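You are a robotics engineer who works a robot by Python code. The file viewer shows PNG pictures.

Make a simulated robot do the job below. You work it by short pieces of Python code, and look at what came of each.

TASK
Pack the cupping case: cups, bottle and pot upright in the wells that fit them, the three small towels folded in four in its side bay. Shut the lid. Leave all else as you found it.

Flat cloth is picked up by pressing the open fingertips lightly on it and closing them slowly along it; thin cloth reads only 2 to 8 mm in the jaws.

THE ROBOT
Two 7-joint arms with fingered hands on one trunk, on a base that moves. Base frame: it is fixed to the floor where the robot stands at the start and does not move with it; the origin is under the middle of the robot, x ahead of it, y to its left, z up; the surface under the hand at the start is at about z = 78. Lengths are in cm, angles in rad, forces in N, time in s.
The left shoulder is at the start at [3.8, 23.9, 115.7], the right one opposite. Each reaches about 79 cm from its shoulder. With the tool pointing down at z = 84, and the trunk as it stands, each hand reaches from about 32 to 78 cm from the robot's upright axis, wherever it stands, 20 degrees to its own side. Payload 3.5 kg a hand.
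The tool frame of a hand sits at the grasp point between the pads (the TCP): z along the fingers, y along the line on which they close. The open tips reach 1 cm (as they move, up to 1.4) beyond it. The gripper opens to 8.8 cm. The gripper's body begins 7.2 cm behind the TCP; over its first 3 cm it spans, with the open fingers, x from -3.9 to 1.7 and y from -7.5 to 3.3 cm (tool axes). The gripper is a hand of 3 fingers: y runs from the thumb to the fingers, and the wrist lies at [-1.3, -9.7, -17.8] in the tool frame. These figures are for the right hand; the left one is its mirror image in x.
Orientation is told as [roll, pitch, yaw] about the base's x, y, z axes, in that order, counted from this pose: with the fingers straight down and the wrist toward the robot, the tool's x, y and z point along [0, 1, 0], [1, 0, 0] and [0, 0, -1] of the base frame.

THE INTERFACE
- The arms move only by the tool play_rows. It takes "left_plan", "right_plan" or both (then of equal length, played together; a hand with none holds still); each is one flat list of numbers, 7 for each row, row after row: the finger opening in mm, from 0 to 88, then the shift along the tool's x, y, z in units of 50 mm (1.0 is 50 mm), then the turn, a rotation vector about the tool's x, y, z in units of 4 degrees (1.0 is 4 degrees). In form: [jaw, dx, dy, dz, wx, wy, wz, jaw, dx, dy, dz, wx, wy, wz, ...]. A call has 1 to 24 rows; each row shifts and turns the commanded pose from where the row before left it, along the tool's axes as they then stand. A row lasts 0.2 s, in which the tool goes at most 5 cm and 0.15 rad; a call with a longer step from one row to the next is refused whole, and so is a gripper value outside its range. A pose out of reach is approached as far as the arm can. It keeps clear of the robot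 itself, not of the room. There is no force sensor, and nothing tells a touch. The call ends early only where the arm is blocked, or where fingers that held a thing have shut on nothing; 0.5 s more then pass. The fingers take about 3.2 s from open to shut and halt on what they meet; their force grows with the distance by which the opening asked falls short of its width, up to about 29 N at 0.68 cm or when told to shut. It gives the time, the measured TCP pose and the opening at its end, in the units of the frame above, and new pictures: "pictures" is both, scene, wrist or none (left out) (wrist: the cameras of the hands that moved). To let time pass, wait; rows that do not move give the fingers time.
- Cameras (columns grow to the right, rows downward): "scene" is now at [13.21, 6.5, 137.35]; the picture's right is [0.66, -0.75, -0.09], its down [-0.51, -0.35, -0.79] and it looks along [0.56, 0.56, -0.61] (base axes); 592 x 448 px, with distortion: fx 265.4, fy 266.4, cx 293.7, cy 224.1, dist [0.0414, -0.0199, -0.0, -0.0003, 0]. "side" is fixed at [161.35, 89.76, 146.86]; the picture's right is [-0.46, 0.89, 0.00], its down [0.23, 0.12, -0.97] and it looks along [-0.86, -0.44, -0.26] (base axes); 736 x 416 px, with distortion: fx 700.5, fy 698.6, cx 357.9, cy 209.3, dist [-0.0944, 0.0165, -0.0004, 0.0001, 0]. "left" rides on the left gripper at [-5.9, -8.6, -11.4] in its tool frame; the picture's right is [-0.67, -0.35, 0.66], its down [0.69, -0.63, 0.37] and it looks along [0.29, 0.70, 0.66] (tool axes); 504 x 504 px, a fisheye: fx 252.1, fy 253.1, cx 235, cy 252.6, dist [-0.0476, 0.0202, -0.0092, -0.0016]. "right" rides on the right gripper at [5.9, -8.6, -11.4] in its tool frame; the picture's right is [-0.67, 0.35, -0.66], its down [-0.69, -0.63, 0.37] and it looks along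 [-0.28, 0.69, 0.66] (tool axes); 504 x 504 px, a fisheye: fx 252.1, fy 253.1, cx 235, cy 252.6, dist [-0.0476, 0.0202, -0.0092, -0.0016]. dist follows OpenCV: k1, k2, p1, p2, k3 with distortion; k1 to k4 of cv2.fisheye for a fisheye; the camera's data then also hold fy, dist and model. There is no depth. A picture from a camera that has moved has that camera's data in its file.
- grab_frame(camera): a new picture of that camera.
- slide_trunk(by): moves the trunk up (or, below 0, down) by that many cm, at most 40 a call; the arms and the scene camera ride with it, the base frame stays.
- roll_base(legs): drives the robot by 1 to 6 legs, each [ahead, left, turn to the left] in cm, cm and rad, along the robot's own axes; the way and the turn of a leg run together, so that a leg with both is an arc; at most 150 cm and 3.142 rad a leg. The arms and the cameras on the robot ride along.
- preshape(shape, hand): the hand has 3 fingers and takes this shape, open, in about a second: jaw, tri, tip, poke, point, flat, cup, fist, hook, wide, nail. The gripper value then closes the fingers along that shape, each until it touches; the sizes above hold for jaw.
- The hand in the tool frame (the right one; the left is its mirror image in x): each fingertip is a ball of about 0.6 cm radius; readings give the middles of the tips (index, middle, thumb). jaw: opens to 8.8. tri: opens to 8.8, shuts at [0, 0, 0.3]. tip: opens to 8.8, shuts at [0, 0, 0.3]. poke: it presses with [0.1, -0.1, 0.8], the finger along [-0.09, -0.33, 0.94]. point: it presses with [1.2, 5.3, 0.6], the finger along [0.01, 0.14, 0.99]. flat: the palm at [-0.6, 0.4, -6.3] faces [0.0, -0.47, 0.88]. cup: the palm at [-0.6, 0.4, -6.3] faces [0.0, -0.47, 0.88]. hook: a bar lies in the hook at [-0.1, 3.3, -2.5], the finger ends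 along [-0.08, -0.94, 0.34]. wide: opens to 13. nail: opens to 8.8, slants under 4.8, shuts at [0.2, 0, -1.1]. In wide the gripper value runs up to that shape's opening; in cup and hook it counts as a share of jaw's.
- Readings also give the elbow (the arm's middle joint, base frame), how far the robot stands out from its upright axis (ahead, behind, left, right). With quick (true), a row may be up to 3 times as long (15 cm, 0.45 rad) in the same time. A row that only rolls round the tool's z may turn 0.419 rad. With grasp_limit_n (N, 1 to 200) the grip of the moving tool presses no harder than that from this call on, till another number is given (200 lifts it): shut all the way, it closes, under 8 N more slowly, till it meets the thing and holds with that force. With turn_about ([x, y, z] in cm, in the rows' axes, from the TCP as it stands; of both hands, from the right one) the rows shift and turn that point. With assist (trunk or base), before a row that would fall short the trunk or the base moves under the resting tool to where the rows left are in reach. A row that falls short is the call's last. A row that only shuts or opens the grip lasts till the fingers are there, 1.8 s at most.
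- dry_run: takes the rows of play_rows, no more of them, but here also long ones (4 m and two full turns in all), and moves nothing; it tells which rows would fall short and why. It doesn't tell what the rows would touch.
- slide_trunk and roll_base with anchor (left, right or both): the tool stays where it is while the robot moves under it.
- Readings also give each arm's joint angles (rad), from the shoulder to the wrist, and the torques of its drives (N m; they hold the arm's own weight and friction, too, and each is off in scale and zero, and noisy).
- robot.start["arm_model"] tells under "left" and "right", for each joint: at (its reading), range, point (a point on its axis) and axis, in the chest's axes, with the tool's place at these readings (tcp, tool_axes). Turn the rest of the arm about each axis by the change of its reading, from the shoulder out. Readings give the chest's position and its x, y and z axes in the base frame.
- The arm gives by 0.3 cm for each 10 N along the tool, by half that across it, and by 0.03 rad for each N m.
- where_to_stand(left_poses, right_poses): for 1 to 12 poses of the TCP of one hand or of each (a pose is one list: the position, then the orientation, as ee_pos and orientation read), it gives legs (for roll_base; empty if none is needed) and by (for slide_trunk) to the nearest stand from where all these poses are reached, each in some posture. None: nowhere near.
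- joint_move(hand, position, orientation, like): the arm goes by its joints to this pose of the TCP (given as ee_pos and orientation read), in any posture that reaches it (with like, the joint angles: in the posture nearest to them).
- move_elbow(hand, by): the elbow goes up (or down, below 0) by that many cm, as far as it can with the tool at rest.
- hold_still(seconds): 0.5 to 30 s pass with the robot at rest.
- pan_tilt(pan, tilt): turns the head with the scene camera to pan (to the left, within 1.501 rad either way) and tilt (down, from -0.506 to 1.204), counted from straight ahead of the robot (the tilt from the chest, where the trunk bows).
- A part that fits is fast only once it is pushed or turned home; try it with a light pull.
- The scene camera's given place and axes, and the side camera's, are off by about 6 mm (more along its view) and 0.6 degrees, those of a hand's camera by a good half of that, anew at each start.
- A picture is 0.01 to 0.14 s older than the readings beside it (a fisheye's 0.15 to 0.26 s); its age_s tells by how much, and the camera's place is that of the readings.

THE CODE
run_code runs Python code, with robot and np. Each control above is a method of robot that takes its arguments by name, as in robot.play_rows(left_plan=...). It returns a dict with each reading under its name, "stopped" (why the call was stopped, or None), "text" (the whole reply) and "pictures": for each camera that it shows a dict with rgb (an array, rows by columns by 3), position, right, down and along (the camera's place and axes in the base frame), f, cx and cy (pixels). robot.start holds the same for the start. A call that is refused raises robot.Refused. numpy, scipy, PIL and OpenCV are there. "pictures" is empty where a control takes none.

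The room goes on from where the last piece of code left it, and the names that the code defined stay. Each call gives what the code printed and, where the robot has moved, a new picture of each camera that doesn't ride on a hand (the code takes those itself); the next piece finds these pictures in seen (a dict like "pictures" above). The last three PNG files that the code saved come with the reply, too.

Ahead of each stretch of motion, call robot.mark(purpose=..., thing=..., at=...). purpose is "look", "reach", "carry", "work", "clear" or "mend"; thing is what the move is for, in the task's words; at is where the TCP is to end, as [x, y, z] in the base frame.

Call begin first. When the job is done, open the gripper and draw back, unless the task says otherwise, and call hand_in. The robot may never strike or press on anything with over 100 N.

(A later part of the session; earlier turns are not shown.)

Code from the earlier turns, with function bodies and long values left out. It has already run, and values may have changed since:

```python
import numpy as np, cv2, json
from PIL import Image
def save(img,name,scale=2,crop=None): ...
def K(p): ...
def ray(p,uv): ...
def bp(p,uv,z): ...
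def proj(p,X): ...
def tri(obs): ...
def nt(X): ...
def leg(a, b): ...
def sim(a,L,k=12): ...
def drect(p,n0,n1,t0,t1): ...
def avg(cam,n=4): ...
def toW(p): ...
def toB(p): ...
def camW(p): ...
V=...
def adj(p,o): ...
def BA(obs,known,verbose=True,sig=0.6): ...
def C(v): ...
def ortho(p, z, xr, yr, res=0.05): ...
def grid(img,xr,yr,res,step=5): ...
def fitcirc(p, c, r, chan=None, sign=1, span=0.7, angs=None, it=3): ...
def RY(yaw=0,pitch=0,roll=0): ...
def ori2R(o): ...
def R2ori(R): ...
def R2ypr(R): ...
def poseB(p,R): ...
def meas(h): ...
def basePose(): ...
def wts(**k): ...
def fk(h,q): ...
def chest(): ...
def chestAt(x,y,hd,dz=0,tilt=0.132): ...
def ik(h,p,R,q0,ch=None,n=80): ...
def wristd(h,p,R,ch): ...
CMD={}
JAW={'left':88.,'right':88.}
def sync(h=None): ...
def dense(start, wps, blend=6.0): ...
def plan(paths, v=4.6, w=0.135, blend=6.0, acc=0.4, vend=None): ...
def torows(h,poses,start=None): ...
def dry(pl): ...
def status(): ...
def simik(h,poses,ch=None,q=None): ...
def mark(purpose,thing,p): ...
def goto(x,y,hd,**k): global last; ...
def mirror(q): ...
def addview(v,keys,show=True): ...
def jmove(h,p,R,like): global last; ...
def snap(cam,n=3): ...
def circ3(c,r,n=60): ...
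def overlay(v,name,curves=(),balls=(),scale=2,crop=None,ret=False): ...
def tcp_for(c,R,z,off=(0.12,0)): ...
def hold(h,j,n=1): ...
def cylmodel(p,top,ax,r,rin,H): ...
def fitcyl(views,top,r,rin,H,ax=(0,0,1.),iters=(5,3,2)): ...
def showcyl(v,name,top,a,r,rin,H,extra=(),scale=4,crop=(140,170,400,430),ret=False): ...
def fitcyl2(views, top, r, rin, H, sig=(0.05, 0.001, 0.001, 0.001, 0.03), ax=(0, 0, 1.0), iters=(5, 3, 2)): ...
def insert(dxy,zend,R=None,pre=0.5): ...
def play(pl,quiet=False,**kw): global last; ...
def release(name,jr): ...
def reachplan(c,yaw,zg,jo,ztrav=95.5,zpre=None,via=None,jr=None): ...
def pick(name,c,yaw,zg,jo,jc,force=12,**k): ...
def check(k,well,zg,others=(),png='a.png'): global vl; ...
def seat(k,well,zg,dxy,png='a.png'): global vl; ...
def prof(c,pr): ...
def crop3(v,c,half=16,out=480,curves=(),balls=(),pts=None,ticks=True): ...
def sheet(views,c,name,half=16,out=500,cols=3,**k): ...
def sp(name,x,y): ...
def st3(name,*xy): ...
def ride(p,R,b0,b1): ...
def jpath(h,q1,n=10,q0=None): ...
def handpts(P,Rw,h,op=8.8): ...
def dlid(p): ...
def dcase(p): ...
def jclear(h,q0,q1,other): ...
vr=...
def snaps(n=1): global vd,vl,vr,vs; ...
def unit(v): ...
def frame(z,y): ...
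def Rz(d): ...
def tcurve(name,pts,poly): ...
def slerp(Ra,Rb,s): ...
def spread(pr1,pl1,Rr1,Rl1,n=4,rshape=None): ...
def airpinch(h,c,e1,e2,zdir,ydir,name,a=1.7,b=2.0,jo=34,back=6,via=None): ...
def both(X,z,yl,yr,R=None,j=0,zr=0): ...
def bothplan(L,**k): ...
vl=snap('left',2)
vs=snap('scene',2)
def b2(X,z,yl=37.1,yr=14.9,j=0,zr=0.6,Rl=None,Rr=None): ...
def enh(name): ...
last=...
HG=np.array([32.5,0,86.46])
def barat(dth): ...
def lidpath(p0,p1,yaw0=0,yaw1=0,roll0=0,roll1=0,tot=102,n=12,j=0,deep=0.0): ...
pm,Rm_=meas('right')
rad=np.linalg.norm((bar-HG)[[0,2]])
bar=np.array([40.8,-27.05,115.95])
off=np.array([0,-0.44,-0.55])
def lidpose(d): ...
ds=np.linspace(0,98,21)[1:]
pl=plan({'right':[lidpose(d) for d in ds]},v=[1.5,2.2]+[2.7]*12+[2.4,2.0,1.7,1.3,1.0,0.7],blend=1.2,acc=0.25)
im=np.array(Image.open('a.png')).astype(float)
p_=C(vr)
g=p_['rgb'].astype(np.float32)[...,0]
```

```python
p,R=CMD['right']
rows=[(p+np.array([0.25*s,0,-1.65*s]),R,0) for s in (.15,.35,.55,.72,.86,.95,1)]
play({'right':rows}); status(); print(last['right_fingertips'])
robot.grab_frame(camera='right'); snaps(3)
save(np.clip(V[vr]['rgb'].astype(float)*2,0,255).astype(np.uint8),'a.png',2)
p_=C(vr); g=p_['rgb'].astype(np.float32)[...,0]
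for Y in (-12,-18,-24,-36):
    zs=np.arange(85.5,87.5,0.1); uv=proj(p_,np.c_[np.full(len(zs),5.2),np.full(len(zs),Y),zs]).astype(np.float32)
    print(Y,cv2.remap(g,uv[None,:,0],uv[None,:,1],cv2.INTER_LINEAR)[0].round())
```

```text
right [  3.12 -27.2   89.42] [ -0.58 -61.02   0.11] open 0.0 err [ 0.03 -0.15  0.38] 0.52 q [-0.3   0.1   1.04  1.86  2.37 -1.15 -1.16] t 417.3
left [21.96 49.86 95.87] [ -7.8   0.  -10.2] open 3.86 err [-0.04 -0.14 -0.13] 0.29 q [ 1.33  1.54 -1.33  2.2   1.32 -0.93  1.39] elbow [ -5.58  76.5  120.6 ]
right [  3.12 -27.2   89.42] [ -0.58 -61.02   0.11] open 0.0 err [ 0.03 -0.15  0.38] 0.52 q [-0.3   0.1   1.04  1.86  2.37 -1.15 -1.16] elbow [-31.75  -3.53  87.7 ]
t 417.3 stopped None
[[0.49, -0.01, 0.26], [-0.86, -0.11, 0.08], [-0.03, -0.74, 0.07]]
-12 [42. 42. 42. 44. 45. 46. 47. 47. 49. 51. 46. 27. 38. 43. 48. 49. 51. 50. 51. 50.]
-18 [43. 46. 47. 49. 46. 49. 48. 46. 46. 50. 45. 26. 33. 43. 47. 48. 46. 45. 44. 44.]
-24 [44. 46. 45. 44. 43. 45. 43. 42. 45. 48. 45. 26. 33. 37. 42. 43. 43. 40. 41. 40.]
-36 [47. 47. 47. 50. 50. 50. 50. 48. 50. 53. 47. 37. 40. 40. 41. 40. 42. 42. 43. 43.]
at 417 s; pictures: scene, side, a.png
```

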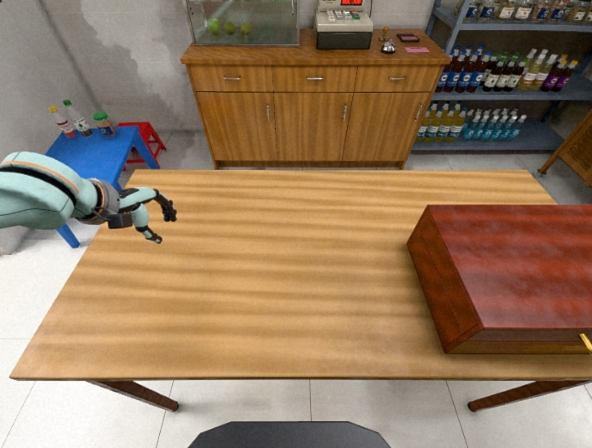

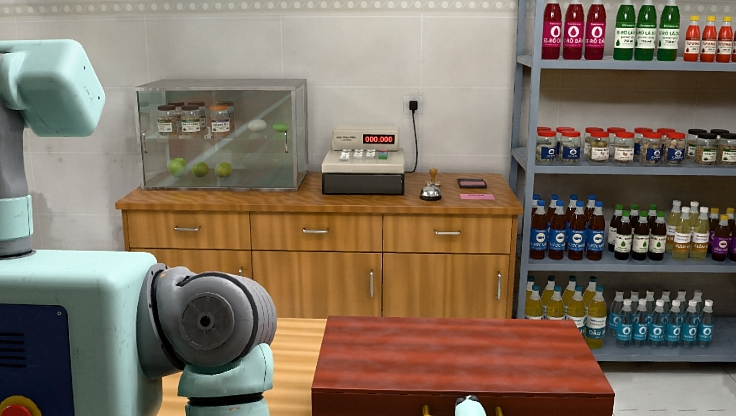

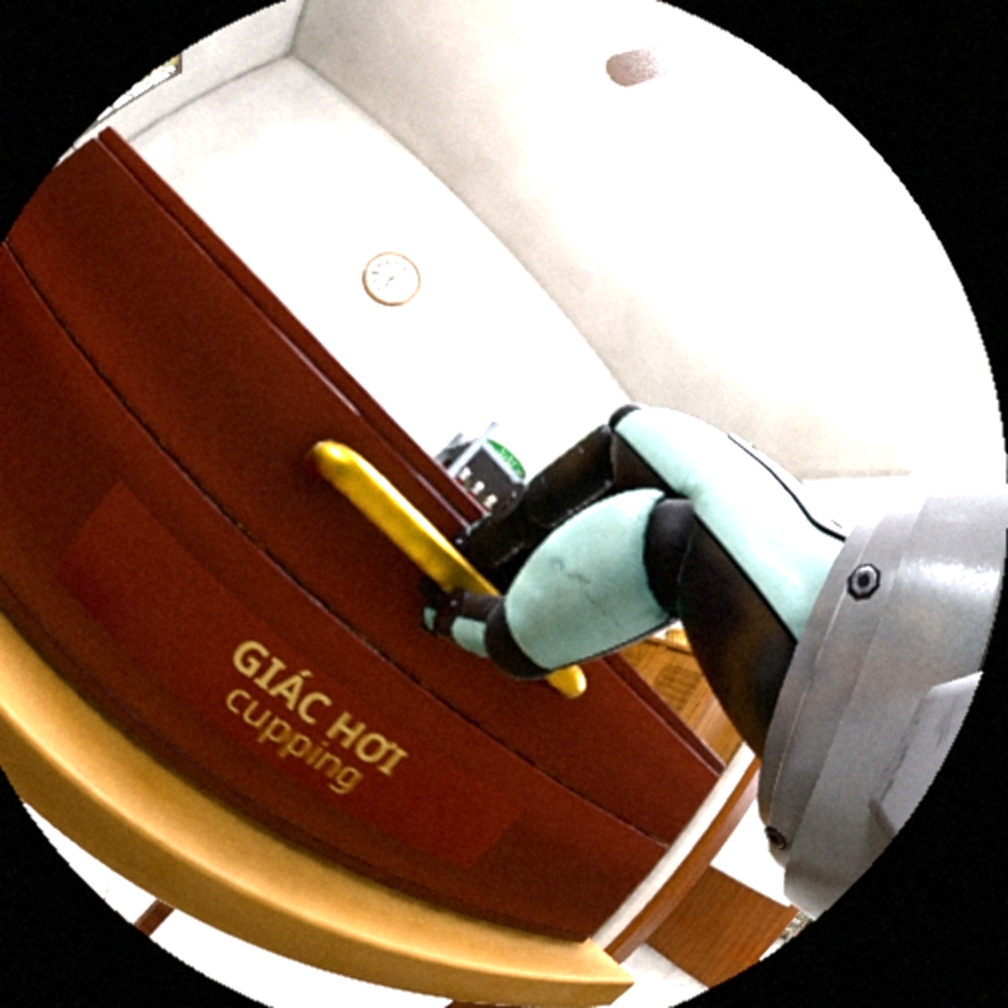

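```python
p,R=CMD['right']; p1=p+[0,0,0.35]; pe=p1-9*R[:,2]+[0,-2.5,1.0]
rows=[(p1,R,0),(p1,R,32)]
CMD_save=CMD['right']; JAW_save=JAW['right']; CMD['right']=(p1,R); JAW['right']=32
rest=plan({'right':[(p1-3.5*R[:,2],R,36),(pe,R,46)]},v=[2,3],blend=2)['right']
CMD['right']=CMD_save; JAW['right']=JAW_save
pl={'right':rows+rest}
if 'every row' in dry(pl)['text']:
    mark('clear','lid',pe); play(pl); status()
    robot.grab_frame(camera='right'); snaps(3)
    save(np.clip(V[vr]['rgb'].astype(float)*1.6,0,255).astype(np.uint8),'a.png',2)
    save(V[vs]['rgb'],'b.png',2)
    p_=C(vr); g=p_['rgb'].astype(np.float32)[...,0]
    for Y in (-12,-18,-24,-45):
        zs=np.arange(85.5,87.5,0.1); uv=proj(p_,np.c_[np.full(len(zs),5.2),np.full(len(zs),Y),zs]).astype(np.float32)
        print(Y,cv2.remap(g,uv[None,:,0],uv[None,:,1],cv2.INTER_LINEAR)[0].round())
```

```text
dry: 7 rows every row is in reach
right fingertips at the last pose, as now bent (base frame): [[78.7, 66.4, 94.6], [78.4, 67.6, 94.6], [79.0, 67.0, 94.1]]
right [ -4.73 -29.65  94.7 ] [ -0.   -60.91  -0.  ] open 4.56 err [ 0.04 -0.1  -0.08] 0.09 q [-0.48  0.17  1.17  1.9   2.59 -1.24 -1.05] t 420.7
left [21.91 49.85 95.89] [ -7.8   -0.11 -10.2 ] open 3.86 err [-0.09 -0.15 -0.11] 0.31 q [ 1.33  1.54 -1.33  2.2   1.33 -0.93  1.39] elbow [ -5.48  76.46 120.6 ]
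right [ -4.73 -29.65  94.7 ] [ -0.   -60.91  -0.  ] open 4.56 err [ 0.04 -0.1  -0.08] 0.09 q [-0.48  0.17  1.17  1.9   2.59 -1.24 -1.05] elbow [-37.18  -5.19  90.9 ]
t 420.7 stopped None
-12 [44. 45. 45. 46. 46. 47. 46. 47. 48. 40. 29. 30. 43. 49. 51. 50. 51. 52. 51. 50.]
-18 [46. 48. 49. 51. 50. 49. 49. 51. 49. 40. 29. 33. 43. 48. 51. 51. 51. 50. 48. 47.]
-24 [50. 50. 49. 48. 50. 51. 50. 49. 48. 43. 30. 30. 39. 45. 46. 45. 45. 46. 45. 43.]
-45 [54. 54. 54. 53. 52. 52. 52. 52. 51. 48. 39. 33. 36. 41. 41. 43. 44. 46. 45. 43.]
at 421 s; pictures: scene, side, a.png, b.png
```

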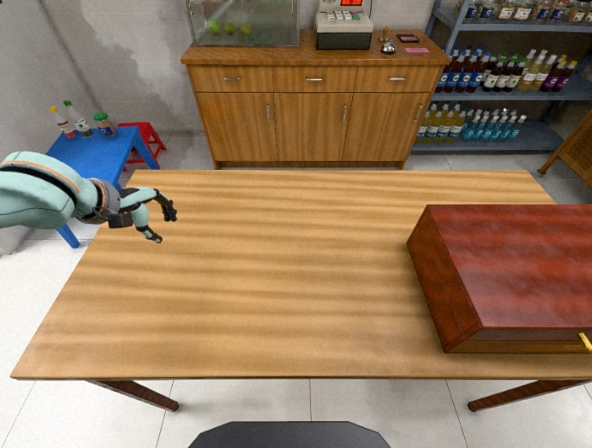

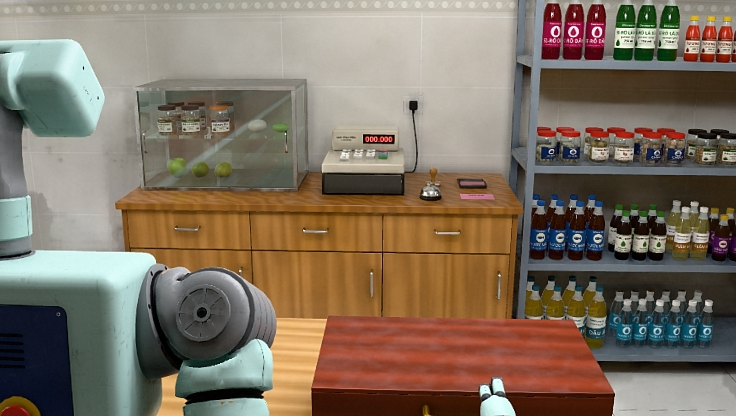

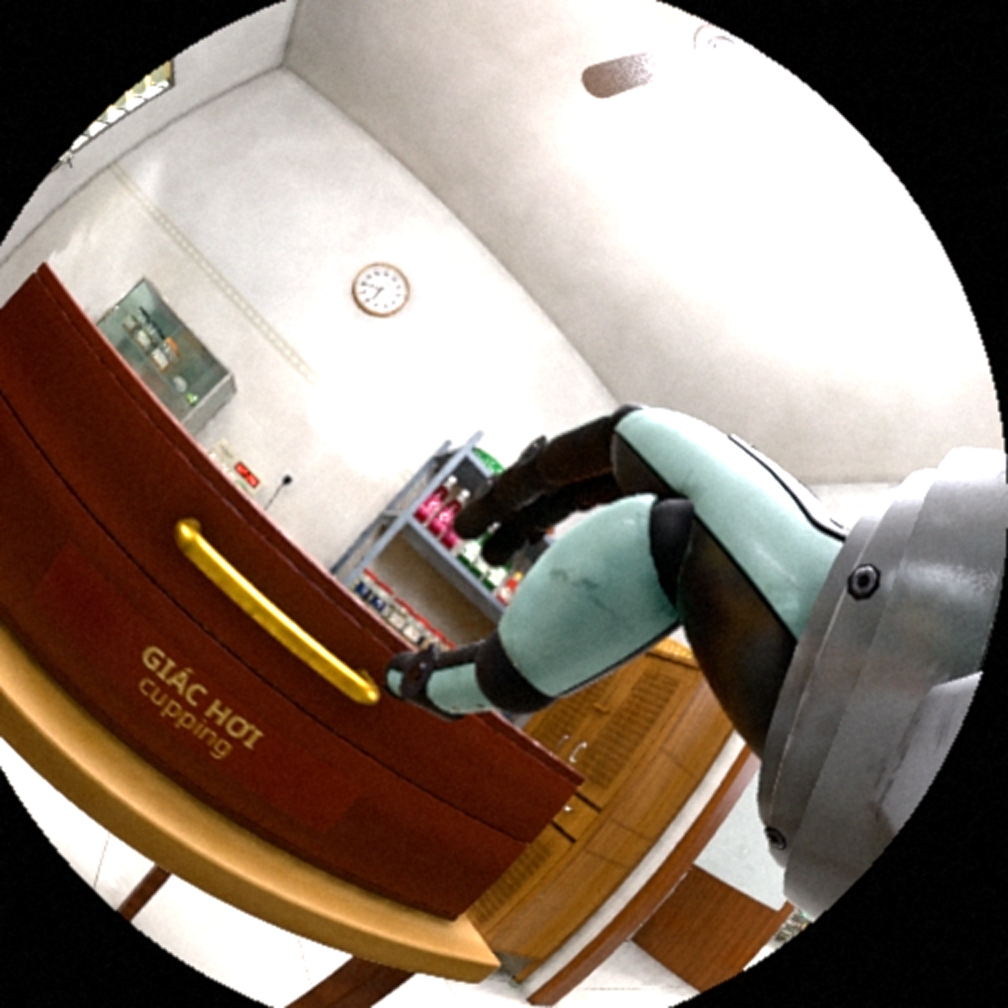

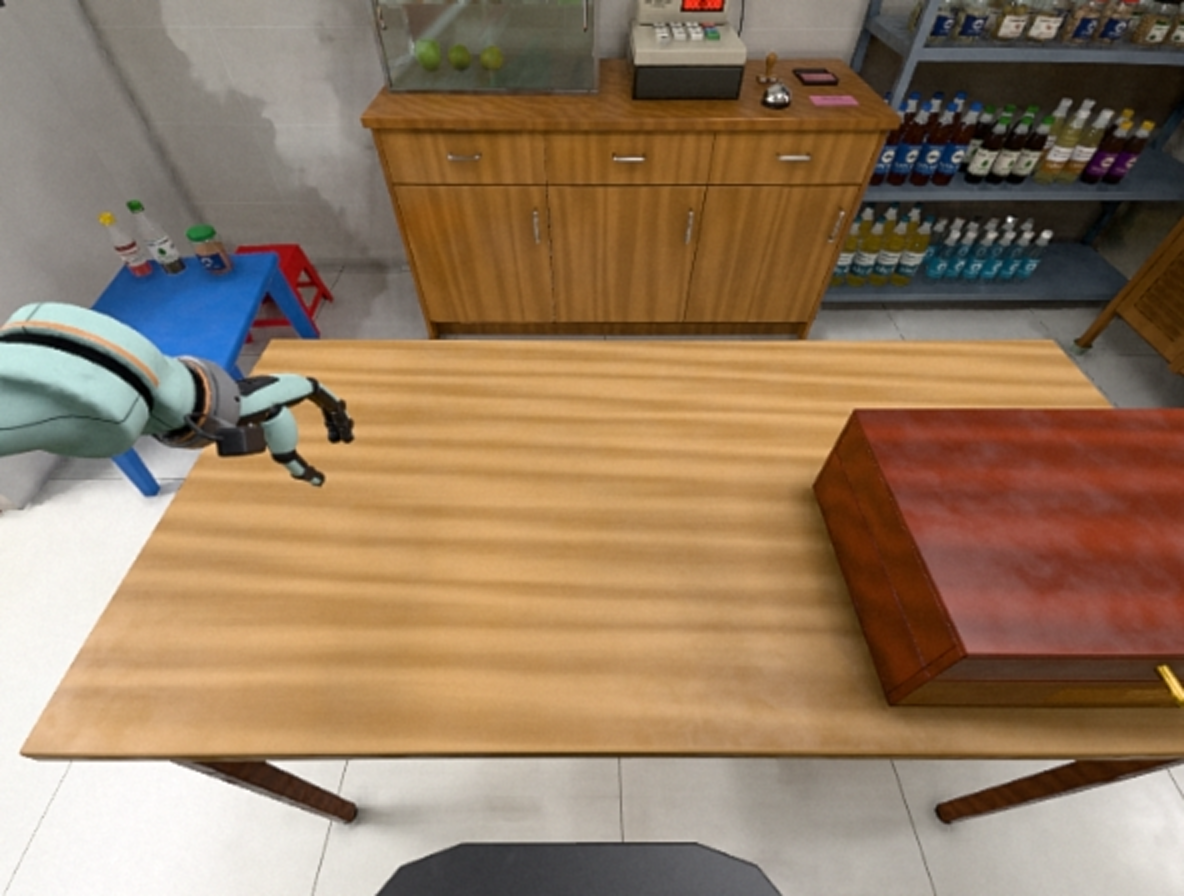

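Request:
hand_in()

```text
Handed in.
```

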